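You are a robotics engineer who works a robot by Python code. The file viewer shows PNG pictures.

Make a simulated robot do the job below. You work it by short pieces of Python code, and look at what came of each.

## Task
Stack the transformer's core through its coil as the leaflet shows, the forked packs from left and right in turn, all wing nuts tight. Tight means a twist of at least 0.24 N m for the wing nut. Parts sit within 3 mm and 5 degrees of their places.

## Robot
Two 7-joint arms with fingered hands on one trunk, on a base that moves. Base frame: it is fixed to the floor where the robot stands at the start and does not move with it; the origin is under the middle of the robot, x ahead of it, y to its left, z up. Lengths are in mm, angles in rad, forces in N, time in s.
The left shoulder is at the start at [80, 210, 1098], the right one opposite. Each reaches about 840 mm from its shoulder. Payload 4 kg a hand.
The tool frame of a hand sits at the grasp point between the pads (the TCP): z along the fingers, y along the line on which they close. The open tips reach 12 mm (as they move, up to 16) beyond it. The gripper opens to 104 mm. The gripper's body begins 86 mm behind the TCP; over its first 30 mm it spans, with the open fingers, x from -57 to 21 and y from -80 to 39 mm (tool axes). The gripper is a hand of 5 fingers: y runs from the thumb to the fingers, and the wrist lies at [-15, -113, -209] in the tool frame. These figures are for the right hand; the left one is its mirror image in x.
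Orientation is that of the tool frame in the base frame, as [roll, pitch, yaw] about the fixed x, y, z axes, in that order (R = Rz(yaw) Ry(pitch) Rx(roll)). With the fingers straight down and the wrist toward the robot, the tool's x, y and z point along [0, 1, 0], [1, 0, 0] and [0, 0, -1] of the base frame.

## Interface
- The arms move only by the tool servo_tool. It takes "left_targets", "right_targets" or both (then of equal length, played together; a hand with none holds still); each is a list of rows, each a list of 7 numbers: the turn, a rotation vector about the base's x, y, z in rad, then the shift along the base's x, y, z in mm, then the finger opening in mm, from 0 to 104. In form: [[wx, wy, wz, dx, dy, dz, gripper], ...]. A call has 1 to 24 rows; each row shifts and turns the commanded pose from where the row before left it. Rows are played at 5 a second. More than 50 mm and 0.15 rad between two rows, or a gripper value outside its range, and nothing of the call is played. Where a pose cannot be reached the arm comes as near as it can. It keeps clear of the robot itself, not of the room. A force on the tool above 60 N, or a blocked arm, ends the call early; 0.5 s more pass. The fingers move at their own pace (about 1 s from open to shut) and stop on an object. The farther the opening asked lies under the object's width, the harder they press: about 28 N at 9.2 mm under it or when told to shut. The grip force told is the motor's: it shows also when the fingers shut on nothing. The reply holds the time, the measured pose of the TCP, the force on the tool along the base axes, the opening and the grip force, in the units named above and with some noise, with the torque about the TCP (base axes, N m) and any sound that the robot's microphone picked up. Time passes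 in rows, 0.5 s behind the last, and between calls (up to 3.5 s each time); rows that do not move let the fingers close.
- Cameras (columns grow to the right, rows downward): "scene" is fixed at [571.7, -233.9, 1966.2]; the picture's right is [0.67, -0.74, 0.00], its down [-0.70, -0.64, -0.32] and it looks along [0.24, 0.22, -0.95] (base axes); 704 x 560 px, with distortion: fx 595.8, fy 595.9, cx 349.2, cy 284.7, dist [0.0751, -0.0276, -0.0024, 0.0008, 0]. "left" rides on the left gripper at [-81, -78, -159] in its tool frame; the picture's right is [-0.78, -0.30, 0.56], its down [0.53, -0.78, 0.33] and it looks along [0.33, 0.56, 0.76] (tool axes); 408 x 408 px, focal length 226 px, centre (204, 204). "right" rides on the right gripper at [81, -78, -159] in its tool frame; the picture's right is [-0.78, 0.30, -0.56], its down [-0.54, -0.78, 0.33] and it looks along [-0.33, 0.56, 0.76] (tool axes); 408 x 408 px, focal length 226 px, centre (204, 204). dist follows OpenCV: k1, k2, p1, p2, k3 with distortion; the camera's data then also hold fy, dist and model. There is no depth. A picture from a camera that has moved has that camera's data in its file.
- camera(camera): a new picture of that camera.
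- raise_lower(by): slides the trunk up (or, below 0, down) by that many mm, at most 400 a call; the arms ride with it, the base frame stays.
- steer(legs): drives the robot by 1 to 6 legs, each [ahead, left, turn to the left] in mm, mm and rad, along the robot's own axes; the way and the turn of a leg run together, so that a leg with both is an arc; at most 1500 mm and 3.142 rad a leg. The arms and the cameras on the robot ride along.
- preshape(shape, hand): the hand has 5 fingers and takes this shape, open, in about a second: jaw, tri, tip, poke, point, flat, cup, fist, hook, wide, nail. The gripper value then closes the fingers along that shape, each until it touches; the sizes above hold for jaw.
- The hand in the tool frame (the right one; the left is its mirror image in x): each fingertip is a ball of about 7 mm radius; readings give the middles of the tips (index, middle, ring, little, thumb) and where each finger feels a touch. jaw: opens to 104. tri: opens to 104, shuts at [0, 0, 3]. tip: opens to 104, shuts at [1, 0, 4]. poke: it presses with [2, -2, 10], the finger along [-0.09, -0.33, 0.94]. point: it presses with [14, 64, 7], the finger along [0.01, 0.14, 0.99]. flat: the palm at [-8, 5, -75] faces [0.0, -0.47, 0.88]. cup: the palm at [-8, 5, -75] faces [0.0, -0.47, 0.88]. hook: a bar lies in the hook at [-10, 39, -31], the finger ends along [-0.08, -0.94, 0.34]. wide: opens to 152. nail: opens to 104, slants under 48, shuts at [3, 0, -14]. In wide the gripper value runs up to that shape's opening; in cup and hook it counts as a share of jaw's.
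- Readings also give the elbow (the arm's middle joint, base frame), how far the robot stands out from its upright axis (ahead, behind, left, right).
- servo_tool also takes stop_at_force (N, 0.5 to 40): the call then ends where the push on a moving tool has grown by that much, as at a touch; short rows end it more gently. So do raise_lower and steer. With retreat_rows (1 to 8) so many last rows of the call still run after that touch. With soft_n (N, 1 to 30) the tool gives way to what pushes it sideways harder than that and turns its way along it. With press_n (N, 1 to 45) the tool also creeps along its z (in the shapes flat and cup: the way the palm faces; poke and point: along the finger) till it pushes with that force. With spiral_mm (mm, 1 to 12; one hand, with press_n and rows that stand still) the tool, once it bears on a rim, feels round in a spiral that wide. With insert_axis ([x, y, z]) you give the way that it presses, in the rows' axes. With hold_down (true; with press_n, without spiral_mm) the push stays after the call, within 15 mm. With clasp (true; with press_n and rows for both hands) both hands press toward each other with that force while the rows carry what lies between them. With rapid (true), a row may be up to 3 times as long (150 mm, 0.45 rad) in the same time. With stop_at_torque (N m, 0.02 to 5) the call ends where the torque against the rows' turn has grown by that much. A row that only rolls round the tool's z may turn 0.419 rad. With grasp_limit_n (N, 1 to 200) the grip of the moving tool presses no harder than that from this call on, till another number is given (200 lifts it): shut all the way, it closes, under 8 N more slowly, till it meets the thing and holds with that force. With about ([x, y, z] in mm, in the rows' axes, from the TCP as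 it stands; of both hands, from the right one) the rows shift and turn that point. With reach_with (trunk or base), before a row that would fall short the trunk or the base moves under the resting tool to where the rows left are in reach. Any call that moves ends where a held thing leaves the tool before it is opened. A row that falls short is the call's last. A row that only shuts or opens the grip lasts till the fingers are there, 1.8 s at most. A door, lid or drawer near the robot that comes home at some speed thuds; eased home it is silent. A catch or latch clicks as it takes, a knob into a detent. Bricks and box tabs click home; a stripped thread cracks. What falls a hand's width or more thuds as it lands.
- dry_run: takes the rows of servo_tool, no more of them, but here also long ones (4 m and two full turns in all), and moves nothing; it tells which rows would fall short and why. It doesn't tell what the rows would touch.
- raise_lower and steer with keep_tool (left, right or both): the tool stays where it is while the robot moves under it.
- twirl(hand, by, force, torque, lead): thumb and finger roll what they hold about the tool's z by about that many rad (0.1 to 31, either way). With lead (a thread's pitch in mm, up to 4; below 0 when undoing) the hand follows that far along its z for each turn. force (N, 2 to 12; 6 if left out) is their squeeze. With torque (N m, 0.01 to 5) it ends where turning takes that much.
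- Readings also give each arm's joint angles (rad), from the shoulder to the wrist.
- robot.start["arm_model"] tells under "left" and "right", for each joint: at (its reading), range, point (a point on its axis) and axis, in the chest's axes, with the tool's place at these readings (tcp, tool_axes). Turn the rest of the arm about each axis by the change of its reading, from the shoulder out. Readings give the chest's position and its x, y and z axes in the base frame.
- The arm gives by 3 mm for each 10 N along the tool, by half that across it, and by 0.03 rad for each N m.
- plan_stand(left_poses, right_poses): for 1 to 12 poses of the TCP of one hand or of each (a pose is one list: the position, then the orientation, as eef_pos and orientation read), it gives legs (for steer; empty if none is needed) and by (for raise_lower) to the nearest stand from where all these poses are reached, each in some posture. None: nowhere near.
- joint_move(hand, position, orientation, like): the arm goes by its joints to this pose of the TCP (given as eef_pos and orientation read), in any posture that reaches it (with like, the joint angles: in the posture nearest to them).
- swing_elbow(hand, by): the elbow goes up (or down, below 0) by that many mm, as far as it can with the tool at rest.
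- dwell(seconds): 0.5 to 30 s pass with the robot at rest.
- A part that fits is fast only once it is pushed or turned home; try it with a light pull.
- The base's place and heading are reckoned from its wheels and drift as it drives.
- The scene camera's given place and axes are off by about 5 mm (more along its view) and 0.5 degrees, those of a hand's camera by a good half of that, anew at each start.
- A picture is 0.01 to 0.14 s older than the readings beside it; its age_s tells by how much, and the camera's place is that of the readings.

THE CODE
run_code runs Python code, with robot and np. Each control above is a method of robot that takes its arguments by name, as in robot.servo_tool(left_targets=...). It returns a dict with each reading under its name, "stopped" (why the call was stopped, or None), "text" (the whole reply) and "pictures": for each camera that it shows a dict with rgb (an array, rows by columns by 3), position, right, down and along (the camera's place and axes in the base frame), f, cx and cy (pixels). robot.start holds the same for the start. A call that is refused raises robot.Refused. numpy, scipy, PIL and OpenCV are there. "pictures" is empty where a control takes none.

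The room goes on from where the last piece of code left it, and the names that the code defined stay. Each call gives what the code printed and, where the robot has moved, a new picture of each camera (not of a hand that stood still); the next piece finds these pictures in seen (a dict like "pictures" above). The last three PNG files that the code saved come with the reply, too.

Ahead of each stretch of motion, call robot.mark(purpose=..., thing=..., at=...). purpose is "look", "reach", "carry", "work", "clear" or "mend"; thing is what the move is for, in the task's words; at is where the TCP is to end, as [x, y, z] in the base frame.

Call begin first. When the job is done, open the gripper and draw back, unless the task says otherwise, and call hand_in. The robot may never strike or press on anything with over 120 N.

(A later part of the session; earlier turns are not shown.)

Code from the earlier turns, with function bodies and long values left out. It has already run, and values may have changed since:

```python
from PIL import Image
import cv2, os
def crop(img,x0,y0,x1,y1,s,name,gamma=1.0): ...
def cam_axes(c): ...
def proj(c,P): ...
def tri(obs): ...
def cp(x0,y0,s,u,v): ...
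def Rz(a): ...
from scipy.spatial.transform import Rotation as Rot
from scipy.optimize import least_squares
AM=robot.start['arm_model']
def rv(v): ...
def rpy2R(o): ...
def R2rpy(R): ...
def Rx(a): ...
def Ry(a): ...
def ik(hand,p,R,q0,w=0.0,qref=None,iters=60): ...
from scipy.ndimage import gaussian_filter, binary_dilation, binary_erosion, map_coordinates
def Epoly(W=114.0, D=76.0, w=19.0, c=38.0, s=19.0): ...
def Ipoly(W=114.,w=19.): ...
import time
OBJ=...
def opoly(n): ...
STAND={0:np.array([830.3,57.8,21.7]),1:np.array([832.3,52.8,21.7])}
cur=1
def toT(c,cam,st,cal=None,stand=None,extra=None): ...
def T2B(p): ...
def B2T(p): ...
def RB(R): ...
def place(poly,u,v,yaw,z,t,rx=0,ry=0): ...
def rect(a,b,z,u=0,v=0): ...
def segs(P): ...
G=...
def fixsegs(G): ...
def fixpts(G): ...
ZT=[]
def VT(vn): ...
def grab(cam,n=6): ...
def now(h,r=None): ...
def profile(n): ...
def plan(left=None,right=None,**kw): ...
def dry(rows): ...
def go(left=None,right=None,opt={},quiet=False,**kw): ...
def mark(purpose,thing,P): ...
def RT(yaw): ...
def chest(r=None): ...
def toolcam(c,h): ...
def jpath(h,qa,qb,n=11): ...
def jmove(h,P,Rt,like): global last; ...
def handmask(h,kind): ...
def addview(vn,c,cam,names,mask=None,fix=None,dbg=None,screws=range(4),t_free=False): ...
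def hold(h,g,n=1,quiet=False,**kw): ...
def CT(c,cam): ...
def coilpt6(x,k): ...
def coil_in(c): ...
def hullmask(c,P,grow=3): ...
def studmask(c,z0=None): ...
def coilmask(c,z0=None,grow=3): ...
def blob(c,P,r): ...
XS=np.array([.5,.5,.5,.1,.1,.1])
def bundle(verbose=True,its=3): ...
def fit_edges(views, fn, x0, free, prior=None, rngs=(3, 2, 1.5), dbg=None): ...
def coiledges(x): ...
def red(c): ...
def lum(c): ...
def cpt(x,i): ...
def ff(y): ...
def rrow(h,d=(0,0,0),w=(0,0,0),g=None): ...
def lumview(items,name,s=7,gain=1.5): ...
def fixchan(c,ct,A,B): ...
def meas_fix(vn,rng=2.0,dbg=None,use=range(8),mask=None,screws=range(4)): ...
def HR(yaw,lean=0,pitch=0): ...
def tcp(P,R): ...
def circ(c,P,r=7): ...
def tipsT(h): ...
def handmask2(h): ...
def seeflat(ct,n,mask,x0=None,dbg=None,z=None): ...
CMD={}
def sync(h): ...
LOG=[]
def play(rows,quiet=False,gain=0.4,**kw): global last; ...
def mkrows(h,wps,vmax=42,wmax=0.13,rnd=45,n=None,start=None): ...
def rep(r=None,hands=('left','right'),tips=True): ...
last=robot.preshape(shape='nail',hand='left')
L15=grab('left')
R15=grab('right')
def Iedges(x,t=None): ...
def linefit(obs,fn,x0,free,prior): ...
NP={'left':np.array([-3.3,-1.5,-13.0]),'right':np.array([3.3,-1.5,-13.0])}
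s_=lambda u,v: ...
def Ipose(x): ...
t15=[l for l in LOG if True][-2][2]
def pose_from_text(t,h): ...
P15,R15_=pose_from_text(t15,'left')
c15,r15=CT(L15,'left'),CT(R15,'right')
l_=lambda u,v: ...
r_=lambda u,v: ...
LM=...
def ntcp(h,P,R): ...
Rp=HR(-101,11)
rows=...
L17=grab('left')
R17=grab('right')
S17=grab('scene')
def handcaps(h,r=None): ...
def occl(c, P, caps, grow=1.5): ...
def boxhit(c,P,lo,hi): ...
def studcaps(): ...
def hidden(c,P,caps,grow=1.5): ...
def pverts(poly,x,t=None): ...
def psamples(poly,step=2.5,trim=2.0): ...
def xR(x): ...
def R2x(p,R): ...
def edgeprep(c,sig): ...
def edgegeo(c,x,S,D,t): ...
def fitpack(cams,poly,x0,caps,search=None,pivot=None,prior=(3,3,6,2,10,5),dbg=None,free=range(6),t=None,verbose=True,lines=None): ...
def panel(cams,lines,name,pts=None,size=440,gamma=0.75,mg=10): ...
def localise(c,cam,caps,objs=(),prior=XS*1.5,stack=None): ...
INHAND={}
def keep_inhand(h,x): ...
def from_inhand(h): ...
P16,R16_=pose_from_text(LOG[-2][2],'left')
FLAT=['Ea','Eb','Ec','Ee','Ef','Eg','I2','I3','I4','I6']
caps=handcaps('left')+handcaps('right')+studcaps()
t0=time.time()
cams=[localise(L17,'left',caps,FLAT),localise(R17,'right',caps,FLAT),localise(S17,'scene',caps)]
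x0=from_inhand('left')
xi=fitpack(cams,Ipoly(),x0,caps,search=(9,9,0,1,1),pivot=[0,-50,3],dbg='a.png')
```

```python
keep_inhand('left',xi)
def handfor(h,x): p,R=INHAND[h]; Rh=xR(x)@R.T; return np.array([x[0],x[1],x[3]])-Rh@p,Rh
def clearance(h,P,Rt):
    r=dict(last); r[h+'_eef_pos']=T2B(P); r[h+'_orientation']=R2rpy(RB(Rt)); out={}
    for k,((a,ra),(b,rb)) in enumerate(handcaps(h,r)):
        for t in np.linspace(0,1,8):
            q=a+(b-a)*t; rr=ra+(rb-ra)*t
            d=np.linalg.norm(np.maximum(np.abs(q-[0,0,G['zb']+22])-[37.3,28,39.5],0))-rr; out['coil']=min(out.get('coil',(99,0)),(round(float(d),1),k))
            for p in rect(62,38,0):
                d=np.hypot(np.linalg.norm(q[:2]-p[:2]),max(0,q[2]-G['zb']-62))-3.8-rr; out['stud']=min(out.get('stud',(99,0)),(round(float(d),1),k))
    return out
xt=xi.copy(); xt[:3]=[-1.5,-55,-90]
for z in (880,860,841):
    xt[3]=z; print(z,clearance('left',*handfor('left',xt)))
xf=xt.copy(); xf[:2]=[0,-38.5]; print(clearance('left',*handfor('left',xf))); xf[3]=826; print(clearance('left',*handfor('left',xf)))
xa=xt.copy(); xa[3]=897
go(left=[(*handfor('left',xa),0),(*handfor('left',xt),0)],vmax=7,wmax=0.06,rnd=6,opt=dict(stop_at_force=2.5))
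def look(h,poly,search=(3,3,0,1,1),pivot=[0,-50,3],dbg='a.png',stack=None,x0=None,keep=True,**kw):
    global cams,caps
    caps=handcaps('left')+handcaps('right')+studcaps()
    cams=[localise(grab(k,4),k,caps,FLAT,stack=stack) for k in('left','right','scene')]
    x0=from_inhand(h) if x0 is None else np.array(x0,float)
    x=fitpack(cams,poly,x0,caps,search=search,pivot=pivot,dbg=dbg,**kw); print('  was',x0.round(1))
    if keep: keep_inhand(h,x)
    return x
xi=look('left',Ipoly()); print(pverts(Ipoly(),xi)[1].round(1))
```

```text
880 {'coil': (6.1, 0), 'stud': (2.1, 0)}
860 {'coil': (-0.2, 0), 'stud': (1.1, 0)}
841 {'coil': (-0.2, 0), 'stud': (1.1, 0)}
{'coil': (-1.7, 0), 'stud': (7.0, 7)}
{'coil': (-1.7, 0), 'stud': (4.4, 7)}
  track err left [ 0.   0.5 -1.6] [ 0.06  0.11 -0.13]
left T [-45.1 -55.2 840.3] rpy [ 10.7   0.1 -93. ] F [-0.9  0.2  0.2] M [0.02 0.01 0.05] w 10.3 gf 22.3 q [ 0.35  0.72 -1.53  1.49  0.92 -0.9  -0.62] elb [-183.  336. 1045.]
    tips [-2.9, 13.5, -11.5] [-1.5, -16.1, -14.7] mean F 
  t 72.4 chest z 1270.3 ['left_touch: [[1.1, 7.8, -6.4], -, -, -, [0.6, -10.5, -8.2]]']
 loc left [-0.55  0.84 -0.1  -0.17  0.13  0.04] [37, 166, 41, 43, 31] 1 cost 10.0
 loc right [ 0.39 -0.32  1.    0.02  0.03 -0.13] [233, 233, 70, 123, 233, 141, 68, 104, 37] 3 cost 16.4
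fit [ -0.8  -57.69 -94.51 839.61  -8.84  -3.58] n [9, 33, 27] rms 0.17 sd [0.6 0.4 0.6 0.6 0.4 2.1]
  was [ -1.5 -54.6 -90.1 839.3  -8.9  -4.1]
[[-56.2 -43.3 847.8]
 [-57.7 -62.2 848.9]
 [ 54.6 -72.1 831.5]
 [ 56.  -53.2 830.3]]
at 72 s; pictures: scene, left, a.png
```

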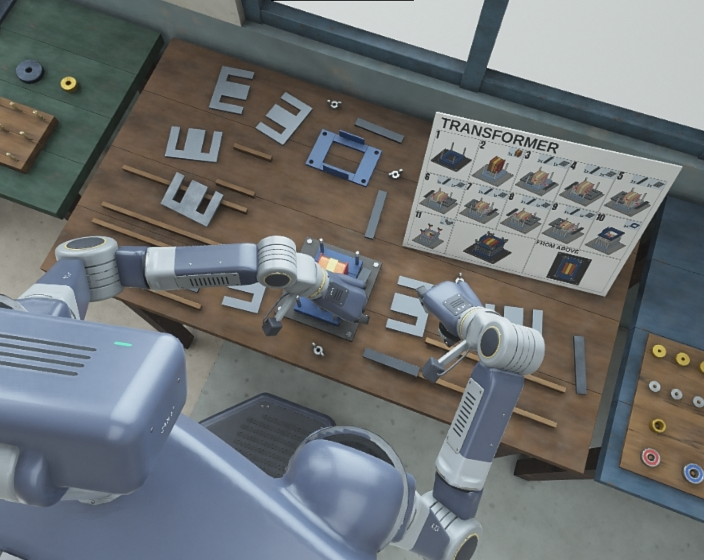

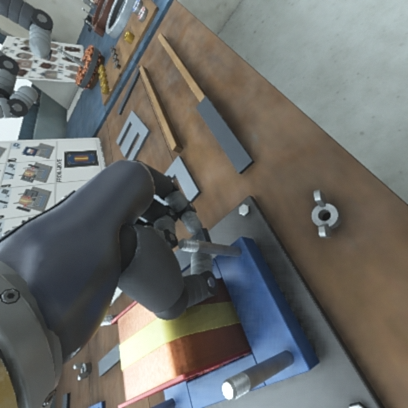

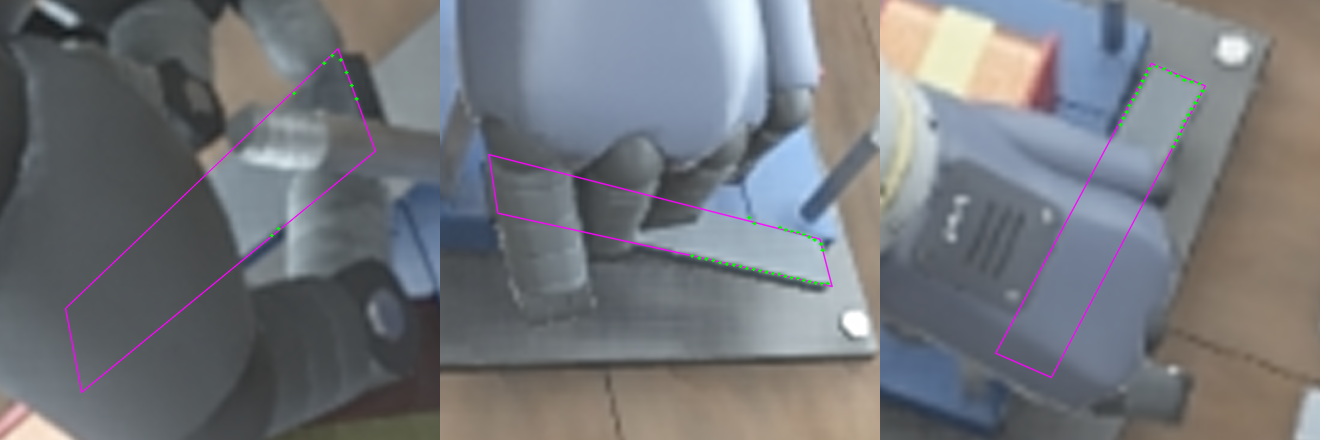

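```python
xt=xi.copy(); xt[:4]=[-0.3,-50,-90,840.5]; xf=xt.copy(); xf[1]=-39
go(left=[(*handfor('left',xt),0),(*handfor('left',xf),0)],vmax=4.5,wmax=0.04,rnd=3,opt=dict(stop_at_force=2.5))
xi=look('left',Ipoly()); print(pverts(Ipoly(),xi)[1].round(1))
```

```text
track err left [-0.6 -1.2  0.5] [-0.23 -0.06 -0.31]
left T [-45.2 -41.2 841.7] rpy [ 10.7  -0.1 -88.8] F [ 0.5 -0.4 -1.4] M [0.   0.09 0.  ] w 10.3 gf 21.3 q [ 0.43  0.68 -1.56  1.55  0.83 -0.91 -0.56] elb [-194.  345. 1033.]
    tips [-2.9, 13.5, -11.5] [-0.1, -16.0, -14.1] mean F 
  t 74.1 chest z 1270.2 ['left_touch: [[1.8, 8.3, -6.5], -, -, -, [2.5, -11.0, -8.2]]']
 loc left [-0.69  0.26  0.24 -0.21  0.08  0.07] [64, 215, 37, 43, 31] 2 cost 11.2
 loc right [ 0.35 -0.35  0.98  0.01  0.02 -0.13] [233, 233, 97, 117, 233, 141, 69, 104, 55] 3 cost 19.6
fit [ -0.38 -42.1  -93.62 840.51  -9.06   1.76] n [8, 45, 20] rms 0.21 sd [0.6 0.3 0.6 0.5 0.4 1.9]
  was [ -0.9 -40.4 -90.3 841.1  -8.8  -3.8]
[[-56.  -29.4 849.8]
 [-57.2 -48.3 849.2]
 [ 55.2 -54.9 831.3]
 [ 56.4 -35.9 831.8]]
at 74 s; pictures: scene, left, a.png
```

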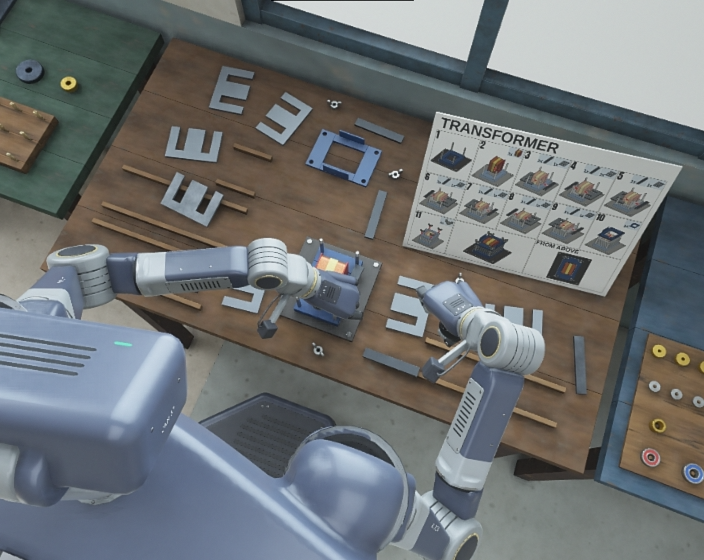

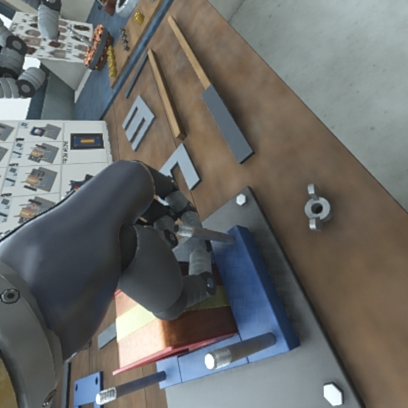

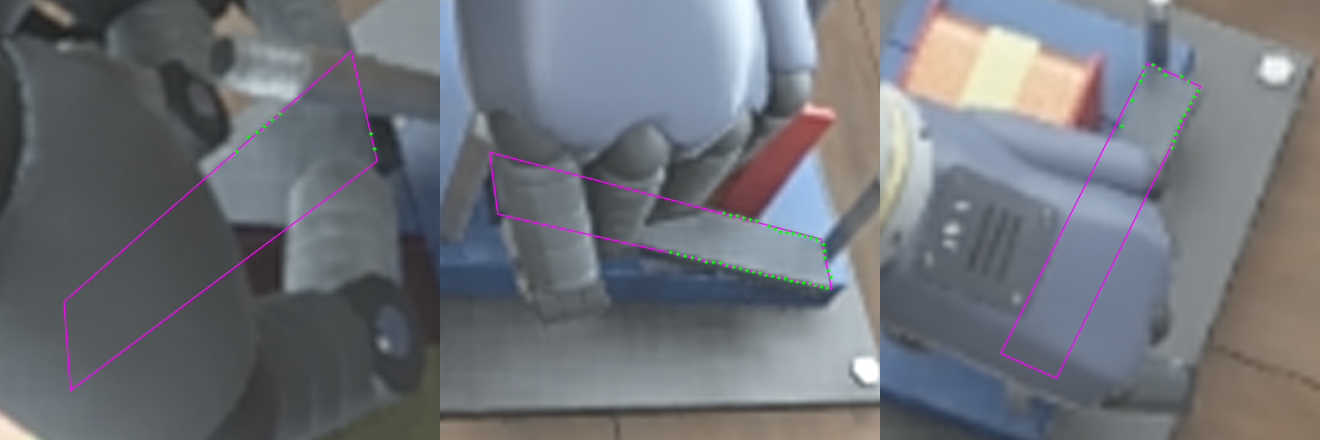

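```python
xt=xi.copy(); xt[:4]=[-0.8,-38.7,-90.3,839.5]
P1,R1_=handfor('left',xt); print(P1.round(1),CMD['left'][0].round(1))
go(left=[(P1,R1_,0)],vmax=3,wmax=0.03,opt=dict(stop_at_force=2.5),quiet=True)
play({'left':[rrow('left',(0,0,-2.5))]*6+[rrow('left',(0,0,-1.5))]*7},stop_at_force=2.2)
x0=from_inhand('left'); x0[3]=827.5; x0[4]=-1
xi=look('left',Ipoly(),x0=x0); print(pverts(Ipoly(),xi)[1].round(1))
```

```text
[-45.6 -40.4 840.7] [-44.9 -40.5 841.4]
left T [-45.6 -40.8 840.3] rpy [ 11.1   0.1 -85.5] F [ 2.  -0.8 -0.8] M [ 0.01  0.06 -0.01] w 10.4 gf 21.8 q [ 0.44  0.65 -1.56  1.57  0.74 -0.91 -0.48] elb [-202.  347. 1032.]
    tips [-5.1, 12.8, -12.0] [-0.8, -15.6, -13.9] mean F 
  t 76.3 chest z 1270.6 ['left_touch: [[-0.2, 7.9, -6.2], -, -, -, [0.7, -11.7, -8.6]]', "stopped in row 2 (left hand): the force on the tool changed by as much as was asked; the commanded pose now lies on the row's line, as far along as the tool got"]
 loc left [-1.29  0.08 -0.33 -0.22  0.14 -0.  ] [83, 229, 17, 46, 31] 1 cost 14.6
 loc right [ 0.31 -0.18  1.13  0.    0.02 -0.14] [233, 232, 107, 113, 233, 139, 72, 104, 62] 3 cost 20.1
fit [ -2.   -37.24 -89.71 834.67  -6.99  -4.2 ] n [1, 28, 17] rms 0.37 sd [1.  1.1 1.3 1.1 1.2 7.2]
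  was [ -0.8 -39.1 -90.3 827.5  -1.    2. ]
[[-58.6 -27.5 840.9]
 [-58.5 -46.5 842.3]
 [ 54.6 -46.9 828.4]
 [ 54.5 -28.  827.1]]
at 76 s; pictures: scene, left, a.png
```

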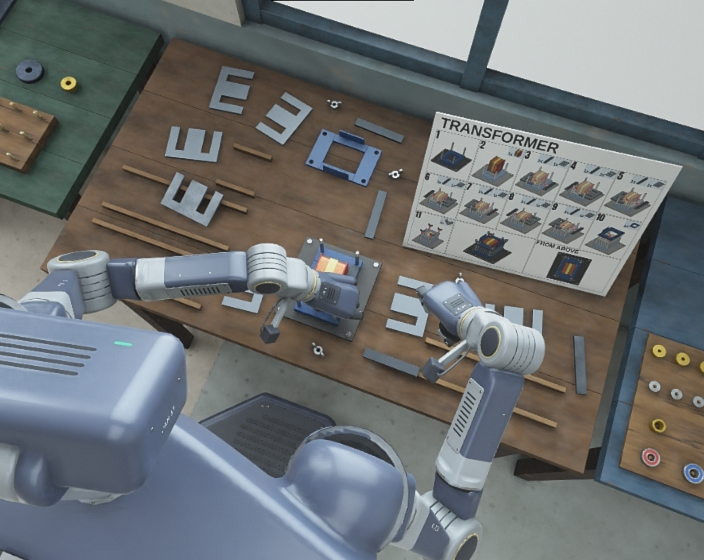

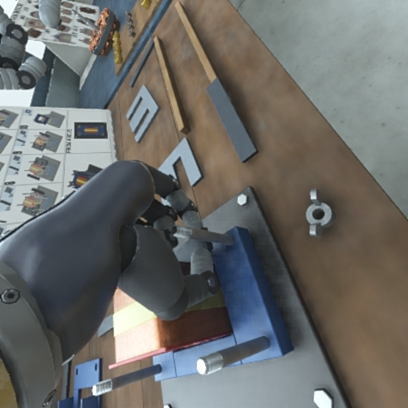

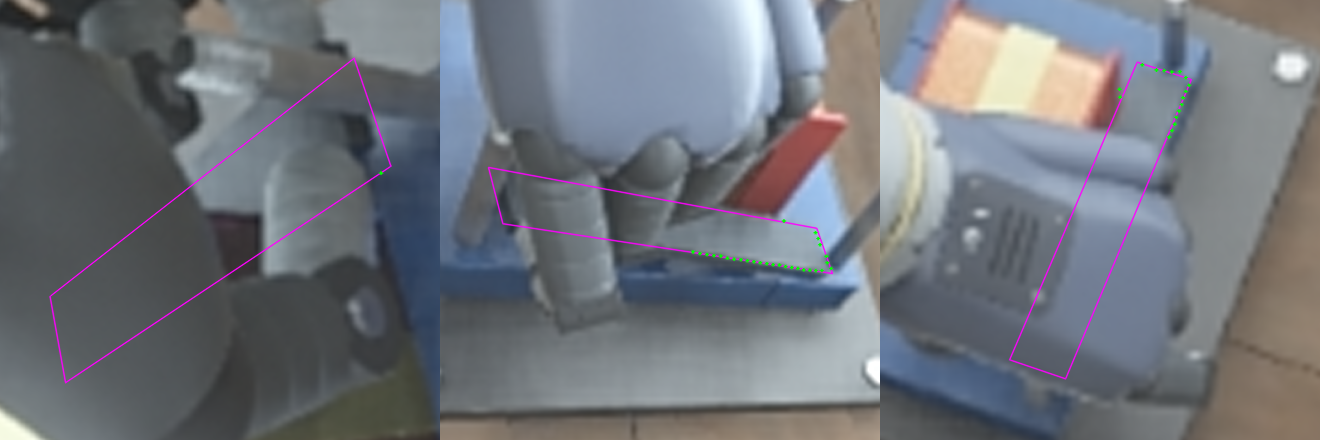

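```python
play({'left':[rrow('left',(1.0,0,-1.5))]+[rrow('left',(0,0,-2.5))]*5+[rrow('left',(0,0,-1.5))]*6},stop_at_force=3.5)
x0=np.array([0,-38,-90,828.5,-1.5,0])
xi=look('left',Ipoly(),x0=x0); print(pverts(Ipoly(),xi)[1].round(1))
```

```text
left T [-45.1 -41.3 838.9] rpy [ 11.3   0.2 -85.6] F [ 0.2 -1.3 -0.6] M [0.02 0.01 0.01] w 10.4 gf 22.0 q [ 0.43  0.65 -1.56  1.56  0.75 -0.91 -0.48] elb [-203.  345. 1028.]
    tips [-5.1, 12.8, -12.0] [-0.8, -15.6, -13.9] mean F 
  t 77.4 chest z 1270.6 ['left_touch: [[-0.2, 8.3, -6.8], -, -, -, [0.8, -11.1, -7.4]]', "stopped in row 3 (left hand): the force on the tool changed by as much as was asked; the commanded pose now lies on the row's line, as far along as the tool got"]
 loc left [ 0.54  0.7   0.19 -0.18  0.05  0.08] [81, 232, 10, 43, 31] 1 cost 12.7
 loc right [ 0.22 -0.15  1.11 -0.    0.02 -0.14] [233, 233, 108, 114, 233, 139, 72, 104, 61] 3 cost 20.2
fit [ -1.66 -35.49 -92.4  830.64  -2.68  -6.92] n [2, 27, 17] rms 0.24 sd [0.8 1.  1.  1.2 0.8 5.8]
  was [  0.  -38.  -90.  828.5  -1.5   0. ]
[[-58.1 -23.4 832.1]
 [-58.9 -42.2 834.4]
 [ 54.8 -47.6 829.1]
 [ 55.6 -28.8 826.9]]
at 77 s; pictures: scene, a.png
```

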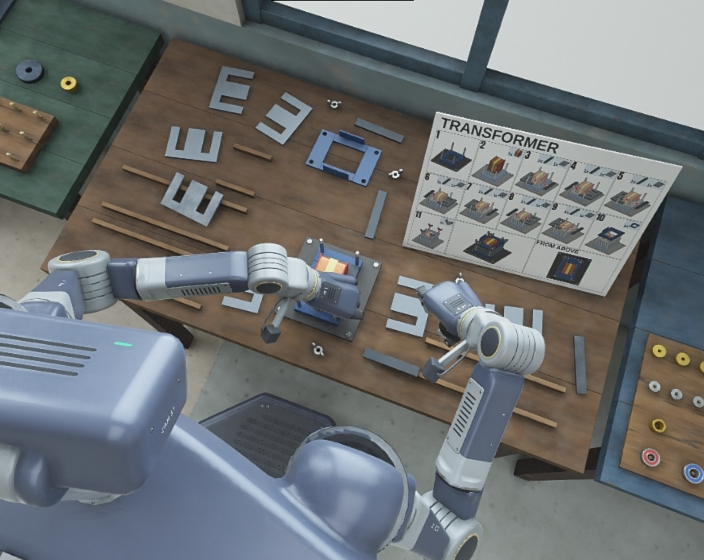

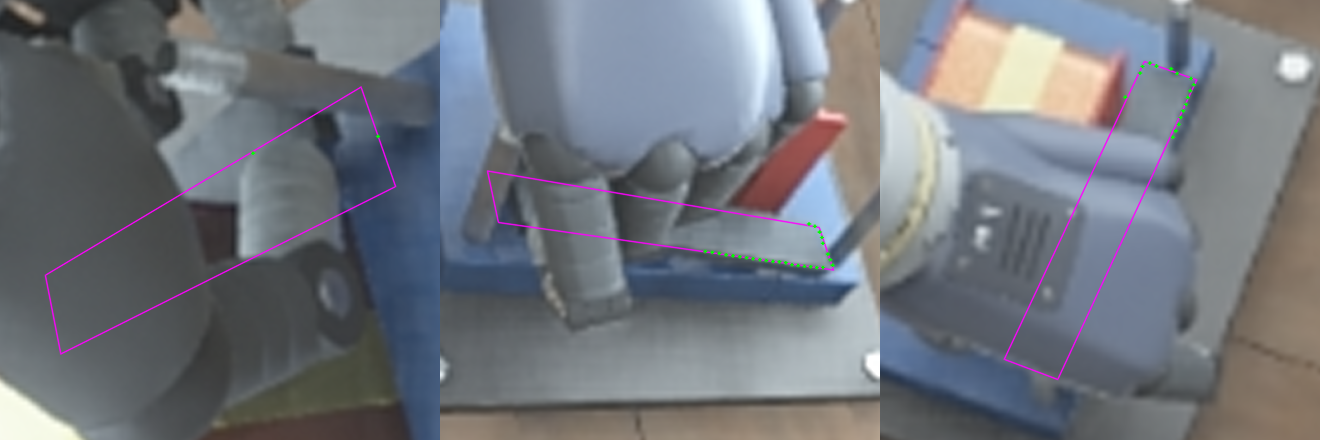

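```python
P,Rt=CMD['left']; pin=P+Rt@NP['left']; Rn=Rx(np.radians(5))@Rt
go(left=[(ntcp('left',pin+[0,-0.5,-1],Rn),Rn,0)],wmax=0.05,quiet=True)
play({'left':[rrow('left',(0,0,-2.5))]*5+[rrow('left',(0,0,-1.5))]*7},stop_at_force=3.5)
x0=from_inhand('left'); x0=np.array([0,-38,-90,828.5,-1.5,0])
xi=look('left',Ipoly(),x0=x0); print(pverts(Ipoly(),xi)[1].round(1))
```

```text
left T [-43.3 -41.6 823.1] rpy [ 11.3   4.9 -85.3] F [ 0.1 -0.7 -0.7] M [ 0.04  0.01 -0.07] w 10.7 gf 21.9 q [ 0.35  0.66 -1.54  1.5   0.7  -0.95 -0.42] elb [-194.  334. 1033.]
    tips [-3.8, 13.2, -12.8] [-2.0, -15.4, -13.8] mean F 
  t 80.6 chest z 1270.6 ['left_touch: [[0.1, 8.0, -7.1], -, -, -, [0.9, -11.2, -7.3]]', "stopped in row 9 (left hand): the force on the tool changed by as much as was asked; the commanded pose now lies on the row's line, as far along as the tool got"]
 loc left [-0.88  0.43 -0.55 -0.27  0.08 -0.04] [67, 232, 44, 31] 1 cost 13.4
 loc right [ 0.31 -0.29  1.06  0.01  0.03 -0.13] [233, 233, 110, 112, 233, 141, 72, 104, 41] 3 cost 17.5
fit [ -1.2  -38.2  -88.75 828.76  -0.53  -0.57] n [5, 8, 21] rms 0.2 sd [0.7 0.4 0.6 0.9 0.5 3.1]
  was [  0.  -38.  -90.  828.5  -1.5   0. ]
[[-58.4 -29.9 829.2]
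 [-58.  -48.9 829.4]
 [ 56.  -46.5 828.3]
 [ 55.6 -27.5 828.1]]
at 81 s; pictures: scene, left, a.png
```

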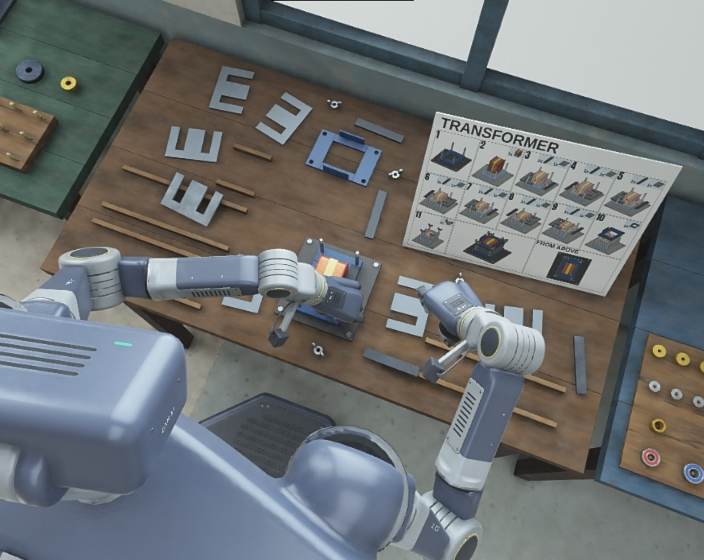

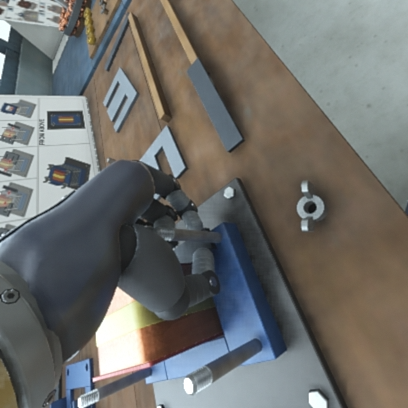

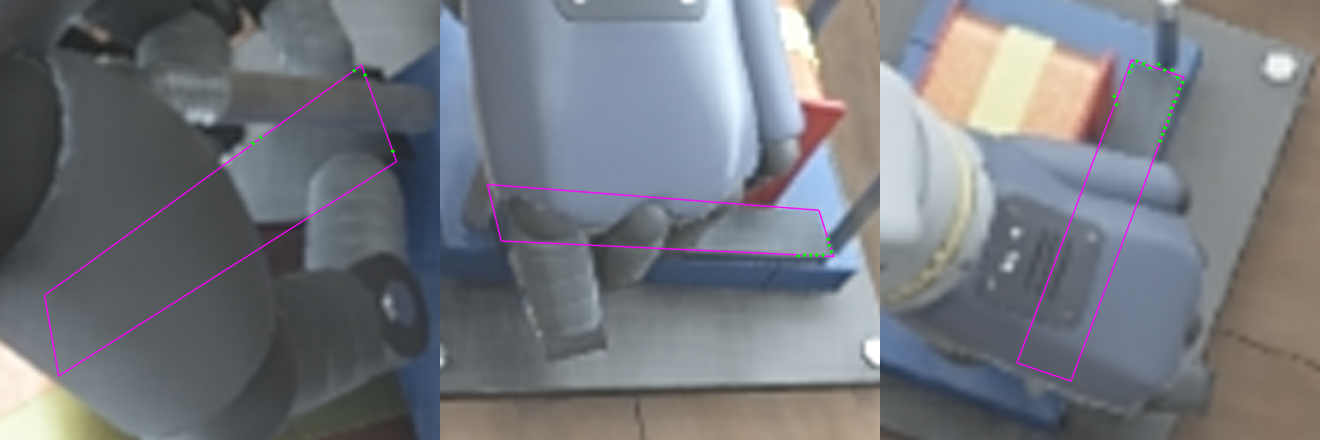

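```python
mark('clear','straight pack',[-45,-42,905])
play({'left':[rrow('left',g=27)]},quiet=True)
P,Rt=CMD['left']; go(left=[(P+[0,0,30],None,None),(P+[-2,0,85],None,None)],vmax=25)
def seen_at(poly,x0,stack=None,dbg='a.png',which=('left','right','scene'),free=(0,1,2,3),search=(3,0,0,3,3),**kw):
    global cams,caps
    caps=handcaps('left')+handcaps('right')+studcaps()
    cams=[localise(grab(k,4),k,caps,FLAT,stack=stack) for k in which]
    return fitpack(cams,poly,x0,caps,search=search,dbg=dbg,free=free,**kw)
x=seen_at(Ipoly(),[0,-38,-90,G['zb'],0,0])
t17=[l[2] for l in LOG if 'clock: 68.9' in l[2]][0]; P17,R17_=pose_from_text(t17,'left')
r17=CT(R17,'right'); r15=CT(R15,'right'); a_=lambda u,v:cp(80,20,6,u,v); b_=lambda u,v:cp(105,0,8,u,v)
def totool(c,P,R): q=dict(c); q['position']=R.T@(c['position']-P); q['right'],q['down'],q['along']=cam_axes(c)@R; return q
A,B=totool(r17,P17,R17_),totool(r15,P15,R15_)
for k,a,b in [('idx PIP',(352,612),(630,500)),('idx MCP',(335,325),(650,335)),('mid PIP',(440,575),(523,440))]:
    Pw,e=tri([(A,a_(*a)),(B,b_(*b))]); print(k,Pw.round(1),e)
```

```text
track err left [-0.2  0.4 -1.7] [-0. -0.  0.]
left T [-46.4 -40.6 906.3] rpy [ 11.3   4.9 -85.3] F [0.4 0.2 0.3] M [-0.04  0.05  0.  ] w 27.5 gf 0.0 q [ 0.31  0.78 -1.43  1.69  0.76 -1.17 -0.33] elb [-169.  332. 1053.]
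    tips [-1.7, 20.9, -14.1] [-2.8, -22.1, -15.1] mean F 
  t 83.7 chest z 1270.6 []
 loc left [-0.14  0.77  0.03 -0.2   0.04  0.04] [119, 230, 87, 11, 43, 31] 3 cost 16.1
 loc right [ 0.3  -0.11  1.01 -0.01  0.03 -0.15] [172, 221, 173, 233, 140, 70, 104, 45] 3 cost 16.6
fit [ -1.01 -37.92 -89.52 828.21   0.     0.  ] n [20, 79, 6] rms 0.2 sd [0.4 0.2 0.2 0.4]
idx PIP [ -4.4  45.1 -36.3] [array([-2.4,  1.6]), array([-0.6, -1.7])]
idx MCP [ -9.5  26.5 -75.3] [array([-0.2,  0.1]), array([-0. , -0.1])]
mid PIP [ 13.2  26.7 -29.1] [array([-1.1,  0.8]), array([-0.3, -0.9])]
at 84 s; pictures: scene, left, a.png
```

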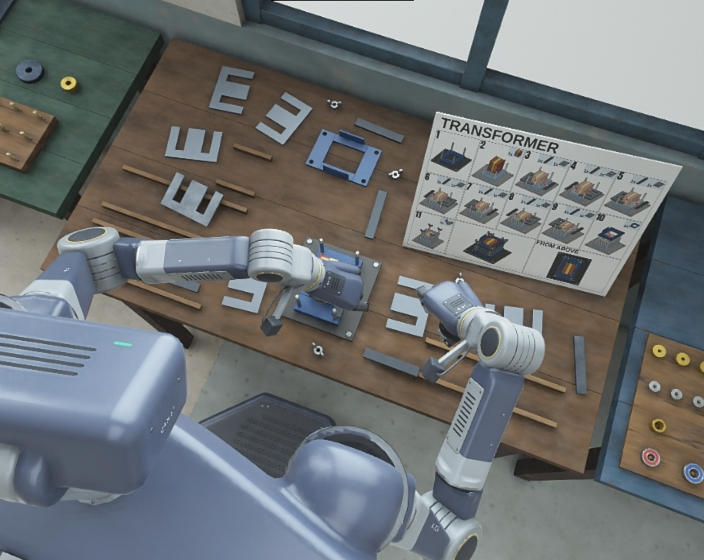

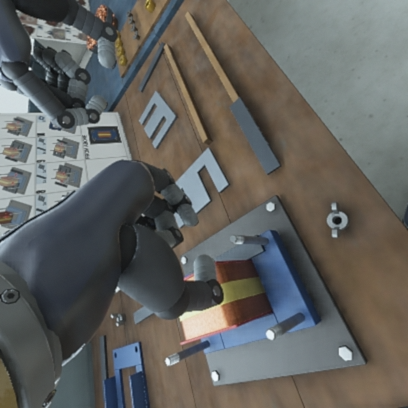

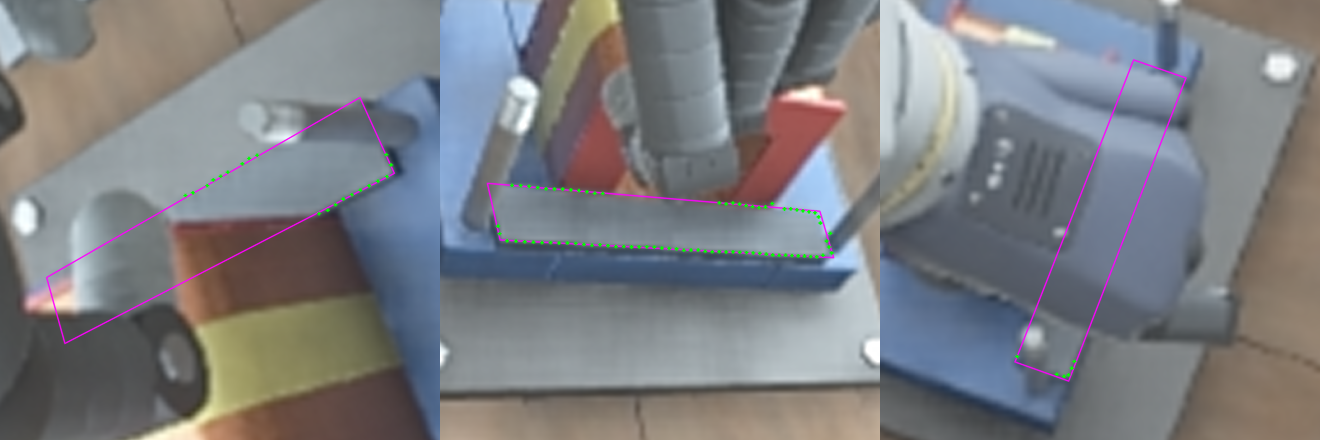

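```python
G['t']=6.0; G['zt']-=0.8; ZT[:]=[('zt',801.2,0.6)]
xd=fitpack([VT('S0'),VT('L0'),VT('L1')],Epoly(),[43,345,-7,G['zt'],0,-11],[],search=(2,0,3,3,3),dbg='a.png',prior=(5,5,5,3,5,8))
print(pverts(Epoly(),xd)[1][[0,1,5,6,10,11]].round(1))
xd5=fitpack([VT('S0'),VT('R0'),VT('R1'),VT('R3')],Ipoly(),[-100,-170,0,G['zt']+5,-5,0],[],search=(2,3,0,3,3),dbg='b.png',prior=(5,5,5,3,5,8))
print(pverts(Ipoly(),xd5)[1].round(1))
def follow(h,poses,q0=None,ch=None,n=8):
    c,C=ch or chest(); q=np.array(last[h+'_joint angles'] if q0 is None else q0); lo,hi=np.array(AM[h]['range']).T; Pp,Rp=now(h) if q0 is None else poses[0]
    for P,R in poses:
        w=Rot.from_matrix(R@Rp.T).as_rotvec()
        for t in np.linspace(0,1,n+1)[1:]:
            q,ep,er,pts_=ik(h,C.T@(Pp+(np.array(P)-Pp)*t-c),C.T@rv(w*t)@Rp,q,iters=12)
        Pp,Rp=np.array(P,float),R; print(np.round(P),q.round(2),'err',round(ep,1),'margin',np.minimum(q-lo,hi-q).min().round(2),'elb',(C@pts_[3]+c).round(0))
    return q
follow('left',[([0,150,930],HR(0)),([70,340,880],HR(83,-11)),([70,340,805],HR(83,-11)),([70,340,880],HR(83,-11)),([0,90,830],HR(0,-12))])
```

```text
fit [ 41.49 345.21  -6.87 804.73   1.81 -13.66] n [233, 233, 232] rms 0.38 sd [0.2 0.2 0.2 0.6 0.4 0.7]
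[[ 35.1 288.6 803. ]
 [108.4 279.8 820.9]
 [112.7 317.5 822.1]
 [116.9 355.2 823.3]
 [121.2 393.  824.4]
 [ 47.9 401.8 806.5]]
fit [-101.9  -170.65   -1.8   809.34   -7.74    0.87] n [97, 99, 97, 98] rms 0.21 sd [0.2 0.3 0.3 0.4 0.6 1.8]
[[-113.1 -226.8  817.2]
 [ -94.1 -227.4  816.9]
 [ -90.8 -114.5  801.5]
 [-109.7 -113.9  801.8]]
[  0 150 930] [ 0.91  0.33 -1.41  2.03 -0.01 -1.52  0.58] err 0.0 margin 0.49 elb [-312.  330.  984.]
[ 70 340 880] [ 0.68  0.46 -0.97  1.56 -0.29 -1.73  1.71] err 0.0 margin 0.28 elb [-268.  335.  995.]
[ 70 340 805] [ 0.69  0.38 -1.    1.37 -0.34 -1.52  1.81] err 0.0 margin 0.49 elb [-285.  323.  987.]
[ 70 340 880] [ 0.68  0.46 -0.97  1.56 -0.29 -1.73  1.71] err 0.0 margin 0.28 elb [-268.  335.  995.]
[  0  90 830] [ 0.9  -0.16 -1.15  1.77 -0.11 -1.02  0.29] err 0.0 margin 0.8 elb [-402.  211.  975.]
at 84 s; pictures: a.png, b.png
```

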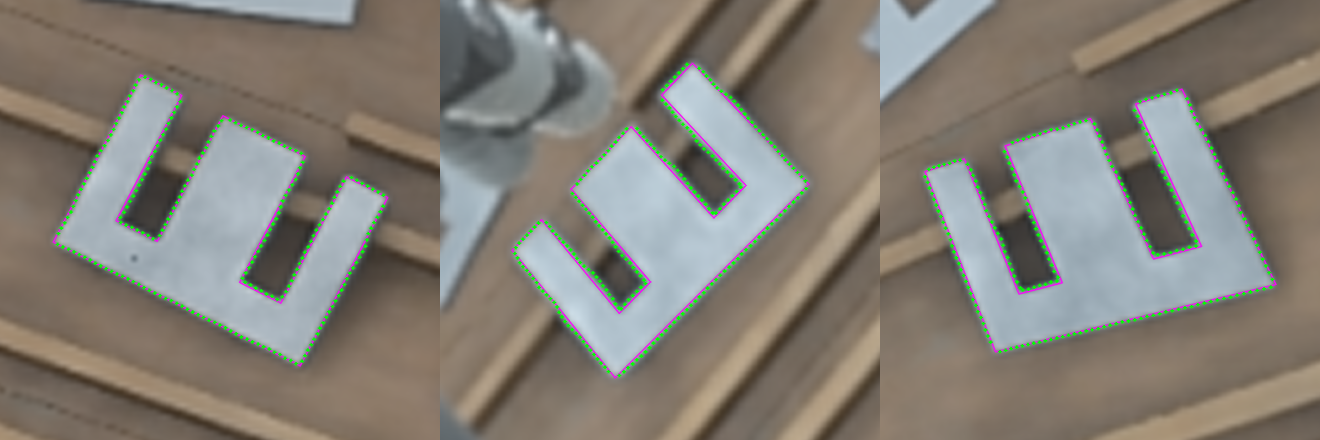

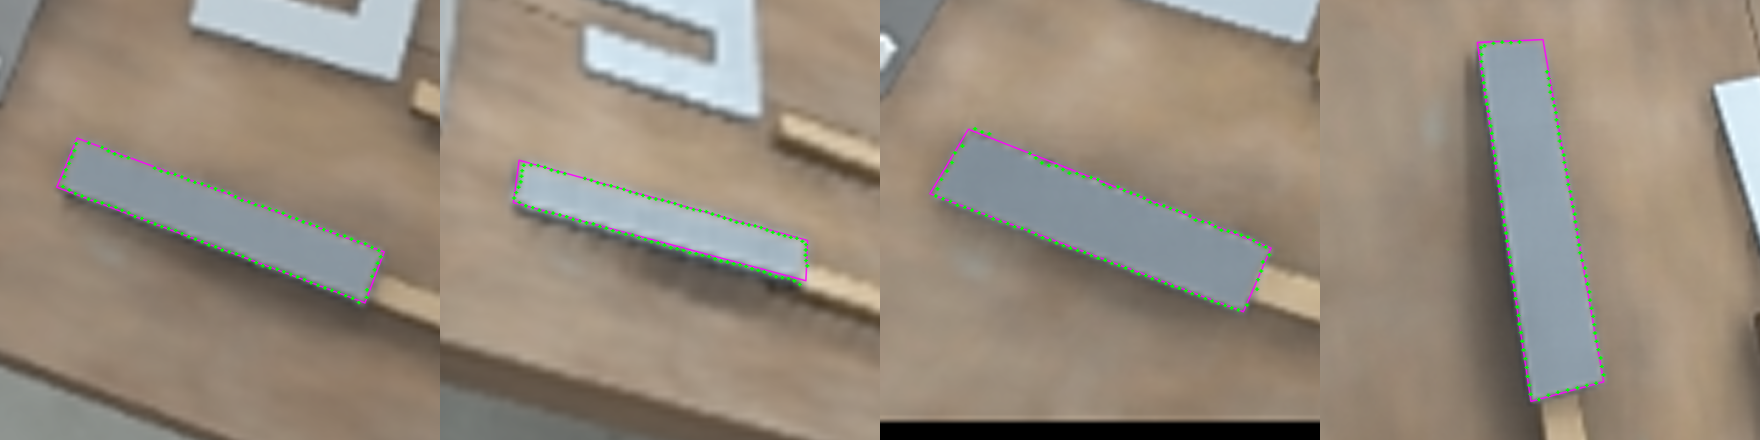

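```python
def Ehand(h,x,lean,back=29,up=9.0):
    RE=xR(x); R=RE@(HR(90,-lean) if h=='left' else HR(-90,lean)); P=RE@[back,0,up]+[x[0],x[1],x[3]]
    return P-R@np.array([NP[h][0]*0.75,-0.5,-14.0]),R
Pg,Rg=Ehand('left',xd,14); Ph,_=Ehand('left',xd,14,up=27); print(Pg,Ph)
wps=[([-10,130,935],HR(-10,-3),35),(Ph+[-8,-5,55],HR(75,-24),42),(Ph,Rg,42)]
follow('left',[w[:2] for w in wps]+[(Pg,Rg)])
rows=plan(left=wps,vmax=42,wmax=0.14); dry(rows)
```

```text
[ 71.70627472 342.23620243 806.78821552] [ 67.42042977 342.18072075 824.27044807]
[-10 130 935] [ 0.99  0.33 -1.46  2.06  0.14 -1.46  0.44] err 0.0 margin 0.5 elb [-317.  335.  985.]
[ 59. 337. 879.] [ 1.87 -0.45 -1.49  1.77 -0.74 -1.02  1.05] err 11.9 margin 0.0 elb [-332.  111.  999.]
[ 67. 342. 824.] [ 1.87 -0.34 -1.57  1.55 -0.89 -0.92  1.52] err 0.3 margin 0.0 elb [-342.  142.  986.]
[ 72. 342. 807.] [ 1.87 -0.27 -1.63  1.49 -0.88 -0.93  1.62] err 5.7 margin 0.0 elb [-348.  162.  980.]
24 rows; dry: every row is in reach
left fingertips at the last pose, as now bent (base frame): [[761.0, 418.0, 839.0], [744.0, 387.0, 863.0], [727.0, 379.0, 862.0], [715.0, 374.0, 863.0], [772.0, 377.0, 838.0]]
at 84 s; pictures: scene
```

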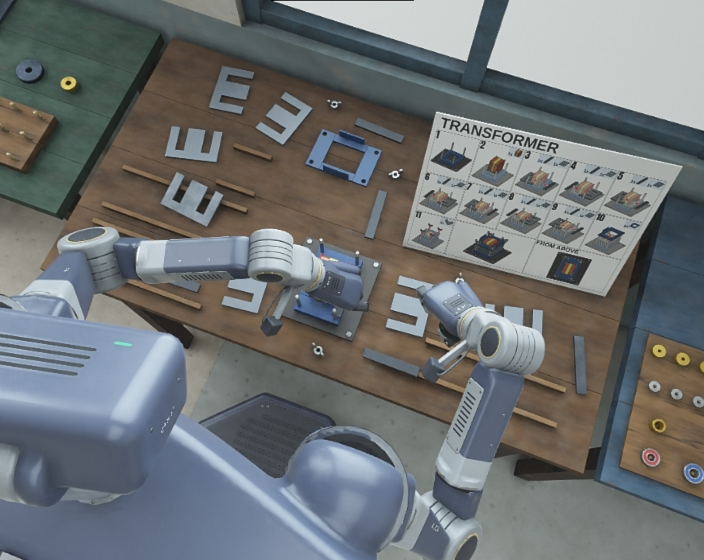

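```python
mark('reach','forked pack',Pg)
play(rows); print(last['left_fingertips'])
L18=grab('left'); c18=CT(L18,'left'); caps=handcaps('left')
x=fitpack([c18],Epoly(),xd,caps,search=(1,0,0,2,2),free=(0,1,2),dbg=None)
tp=tipsT('left'); print('tips in E',[(xR(x).T@(t-[x[0],x[1],x[3]])).round(1) for t in tp[[0,4]]])
panel([c18],[pverts(Epoly(),x)[0],circ(c18,tp[0]),circ(c18,tp[4])],'a.png',size=800)
```

```text
track err left [-0.1  3.5  2.4] [ 0.    0.03 -0.34]
left T [ 67.3 345.7 826.7] rpy [-27.6  -1.8  83.2] F [-0.1  0.8 -0.5] M [-0.01 -0.02  0.01] w 40.5 gf 0.0 q [ 1.08  0.2  -1.29  1.53 -0.57 -1.26  1.93] elb [-349.  309.  974.]
    tips [-2.0, 27.3, -13.4] [-2.3, -28.0, -14.0] mean F 
  t 89.0 chest z 1270.6 []
[[-2.0, 27.3, -13.4], [7.6, -3.9, -48.2], [25.3, -6.6, -55.5], [36.1, -9.3, -62.3], [-2.3, -28.0, -14.0]]
fit [ 42.74 345.24  -7.3  804.73   1.81 -13.66] n [123] rms 0.5 sd [0.1 0.2 0.2]
tips in E [array([27.5, 31.4, 29. ]), array([ 27.7, -23.9,  29.6])]
at 89 s; pictures: scene, left, a.png
```

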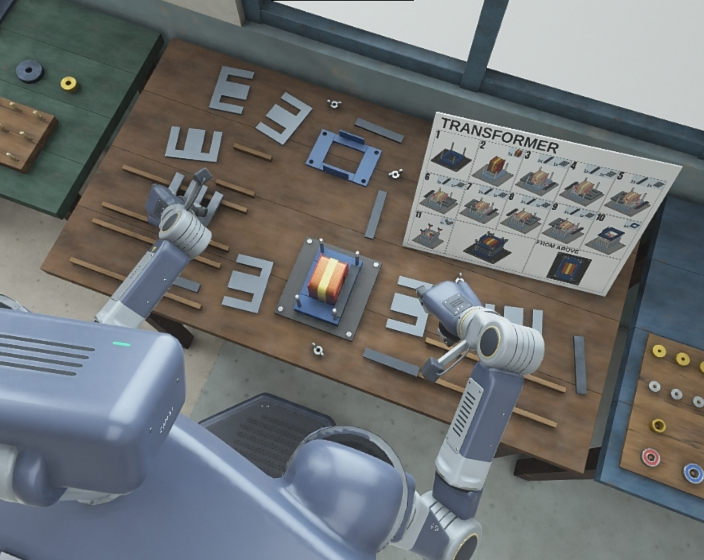

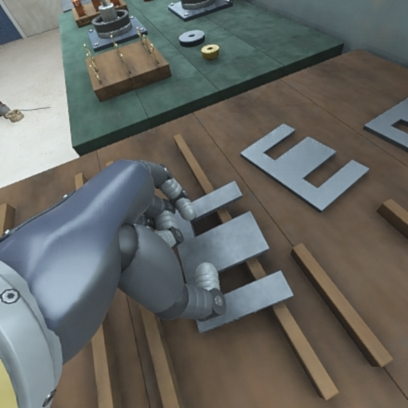

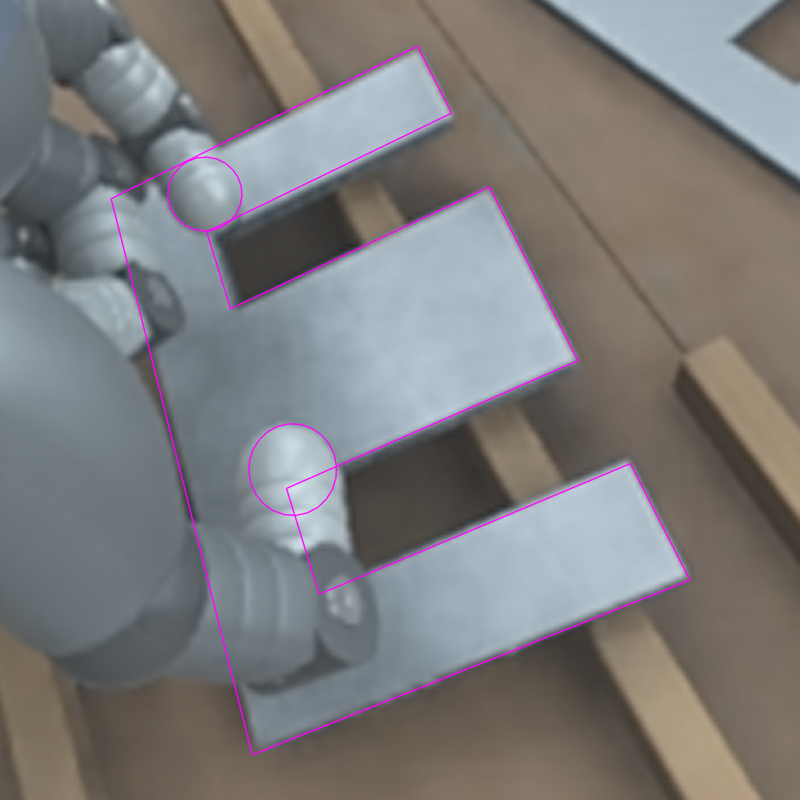

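```python
S18=grab('scene'); caps=handcaps('left')
c18=localise(L18,'left',caps,['Ea','Ec']); s18=CT(S18,'scene')
x=fitpack([c18,VT('S0')],Epoly(),x,caps,dbg=None)
# express in the hand's own reckoning
ex=c18['ex']; c_raw=CT(L18,'left')
def toraw(x,ct,raw):
    A=cam_axes(raw).T@cam_axes(ct); p=A@(np.array([x[0],x[1],x[3]])-ct['position'])+raw['position']; return R2x(p,A@xR(x))
xr=toraw(x,c18,c_raw); print(xr.round(2)); xd=xr
def inE(h,x): return [(xR(x).T@(t-[x[0],x[1],x[3]])).round(1).tolist() for t in tipsT(h)[[0,4]]]
sync('left')
Ph,Rg=Ehand('left',xd,14,up=16); go(left=[(Ph,Rg,42)],vmax=6); print(inE('left',xd))
```

```text
loc left [-0.52  0.6   0.16  0.1   0.05  0.1 ] [57, 233] 0 cost 5.3
fit [ 42.58 346.71  -6.99 802.45   1.89 -13.48] n [150, 104] rms 0.35 sd [0.2 0.2 0.2 0.6 0.4 0.6]
[ 43.44 345.77  -7.06 802.12   1.79 -13.54]
  track err left [-1.  -1.5 -2.4] [0.12 0.02 0.32]
left T [ 71.  341.2 808.5] rpy [-27.5  -1.9  83.7] F [-0.3 -0.2  0. ] M [-0.02 -0.06 -0.01] w 40.5 gf 0.1 q [ 1.02  0.22 -1.28  1.47 -0.56 -1.25  2.  ] elb [-343.  312.  975.]
    tips [-2.0, 27.3, -13.4] [-2.3, -28.0, -14.0] mean F 
  t 90.3 chest z 1270.6 []
[[27.2, 26.1, 13.3], [27.6, -29.2, 13.8]]
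at 90 s; pictures: scene, left
```

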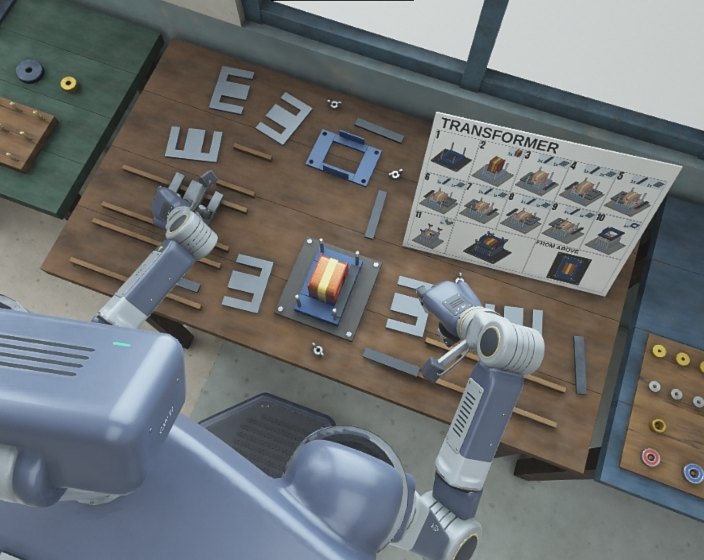

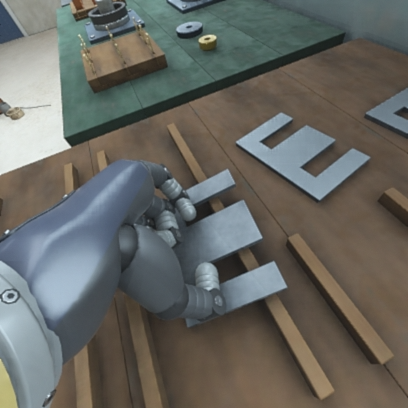

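```python
sync('left'); RE=xR(xd)
play({'left':[rrow('left',RE@[1.6,1.5,0])]+[rrow('left',RE@[0,0,-1.2])]*9},stop_at_force=2.0); print(inE('left',xd))
play({'left':[rrow('left')]*2},press_n=3); print(inE('left',xd))
```

```text
left T [ 74.4 342.1 805.8] rpy [-27.5  -1.8  83.7] F [-0.9 -0.1  0.9] M [-0.07  0.01 -0.01] w 41.9 gf 0.0 q [ 1.    0.23 -1.27  1.45 -0.56 -1.25  2.02] elb [-339.  314.  975.]
    tips [-2.0, 27.3, -13.4] [-0.7, -29.5, -14.9] mean F 
  t 92.1 chest z 1270.6 ['left_touch: [-, -, -, -, [0.9, -37.5, -10.2]]', "stopped in row 6 (left hand): the force on the tool changed by as much as was asked; the commanded pose now lies on the row's line, as far along as the tool got"]
[[29.7, 27.4, 9.8], [28.4, -29.5, 10.9]]
left T [ 74.7 341.5 806.1] rpy [-27.5  -1.6  83.5] F [-1.8  0.3  3.8] M [-0.16 -0.   -0.09] w 41.2 gf 0.0 q [ 1.    0.24 -1.27  1.44 -0.55 -1.24  2.02] elb [-337.  314.  977.]
    tips [-2.0, 27.3, -13.4] [-0.7, -29.5, -14.9] mean F [-1.04  0.48  2.66]
  t 93.0 chest z 1271.8 ['left_touch: [-, -, -, -, [0.8, -37.3, -9.9]]']
[[30.2, 26.8, 9.9], [28.8, -30.0, 11.2]]
at 93 s; pictures: scene, left
```

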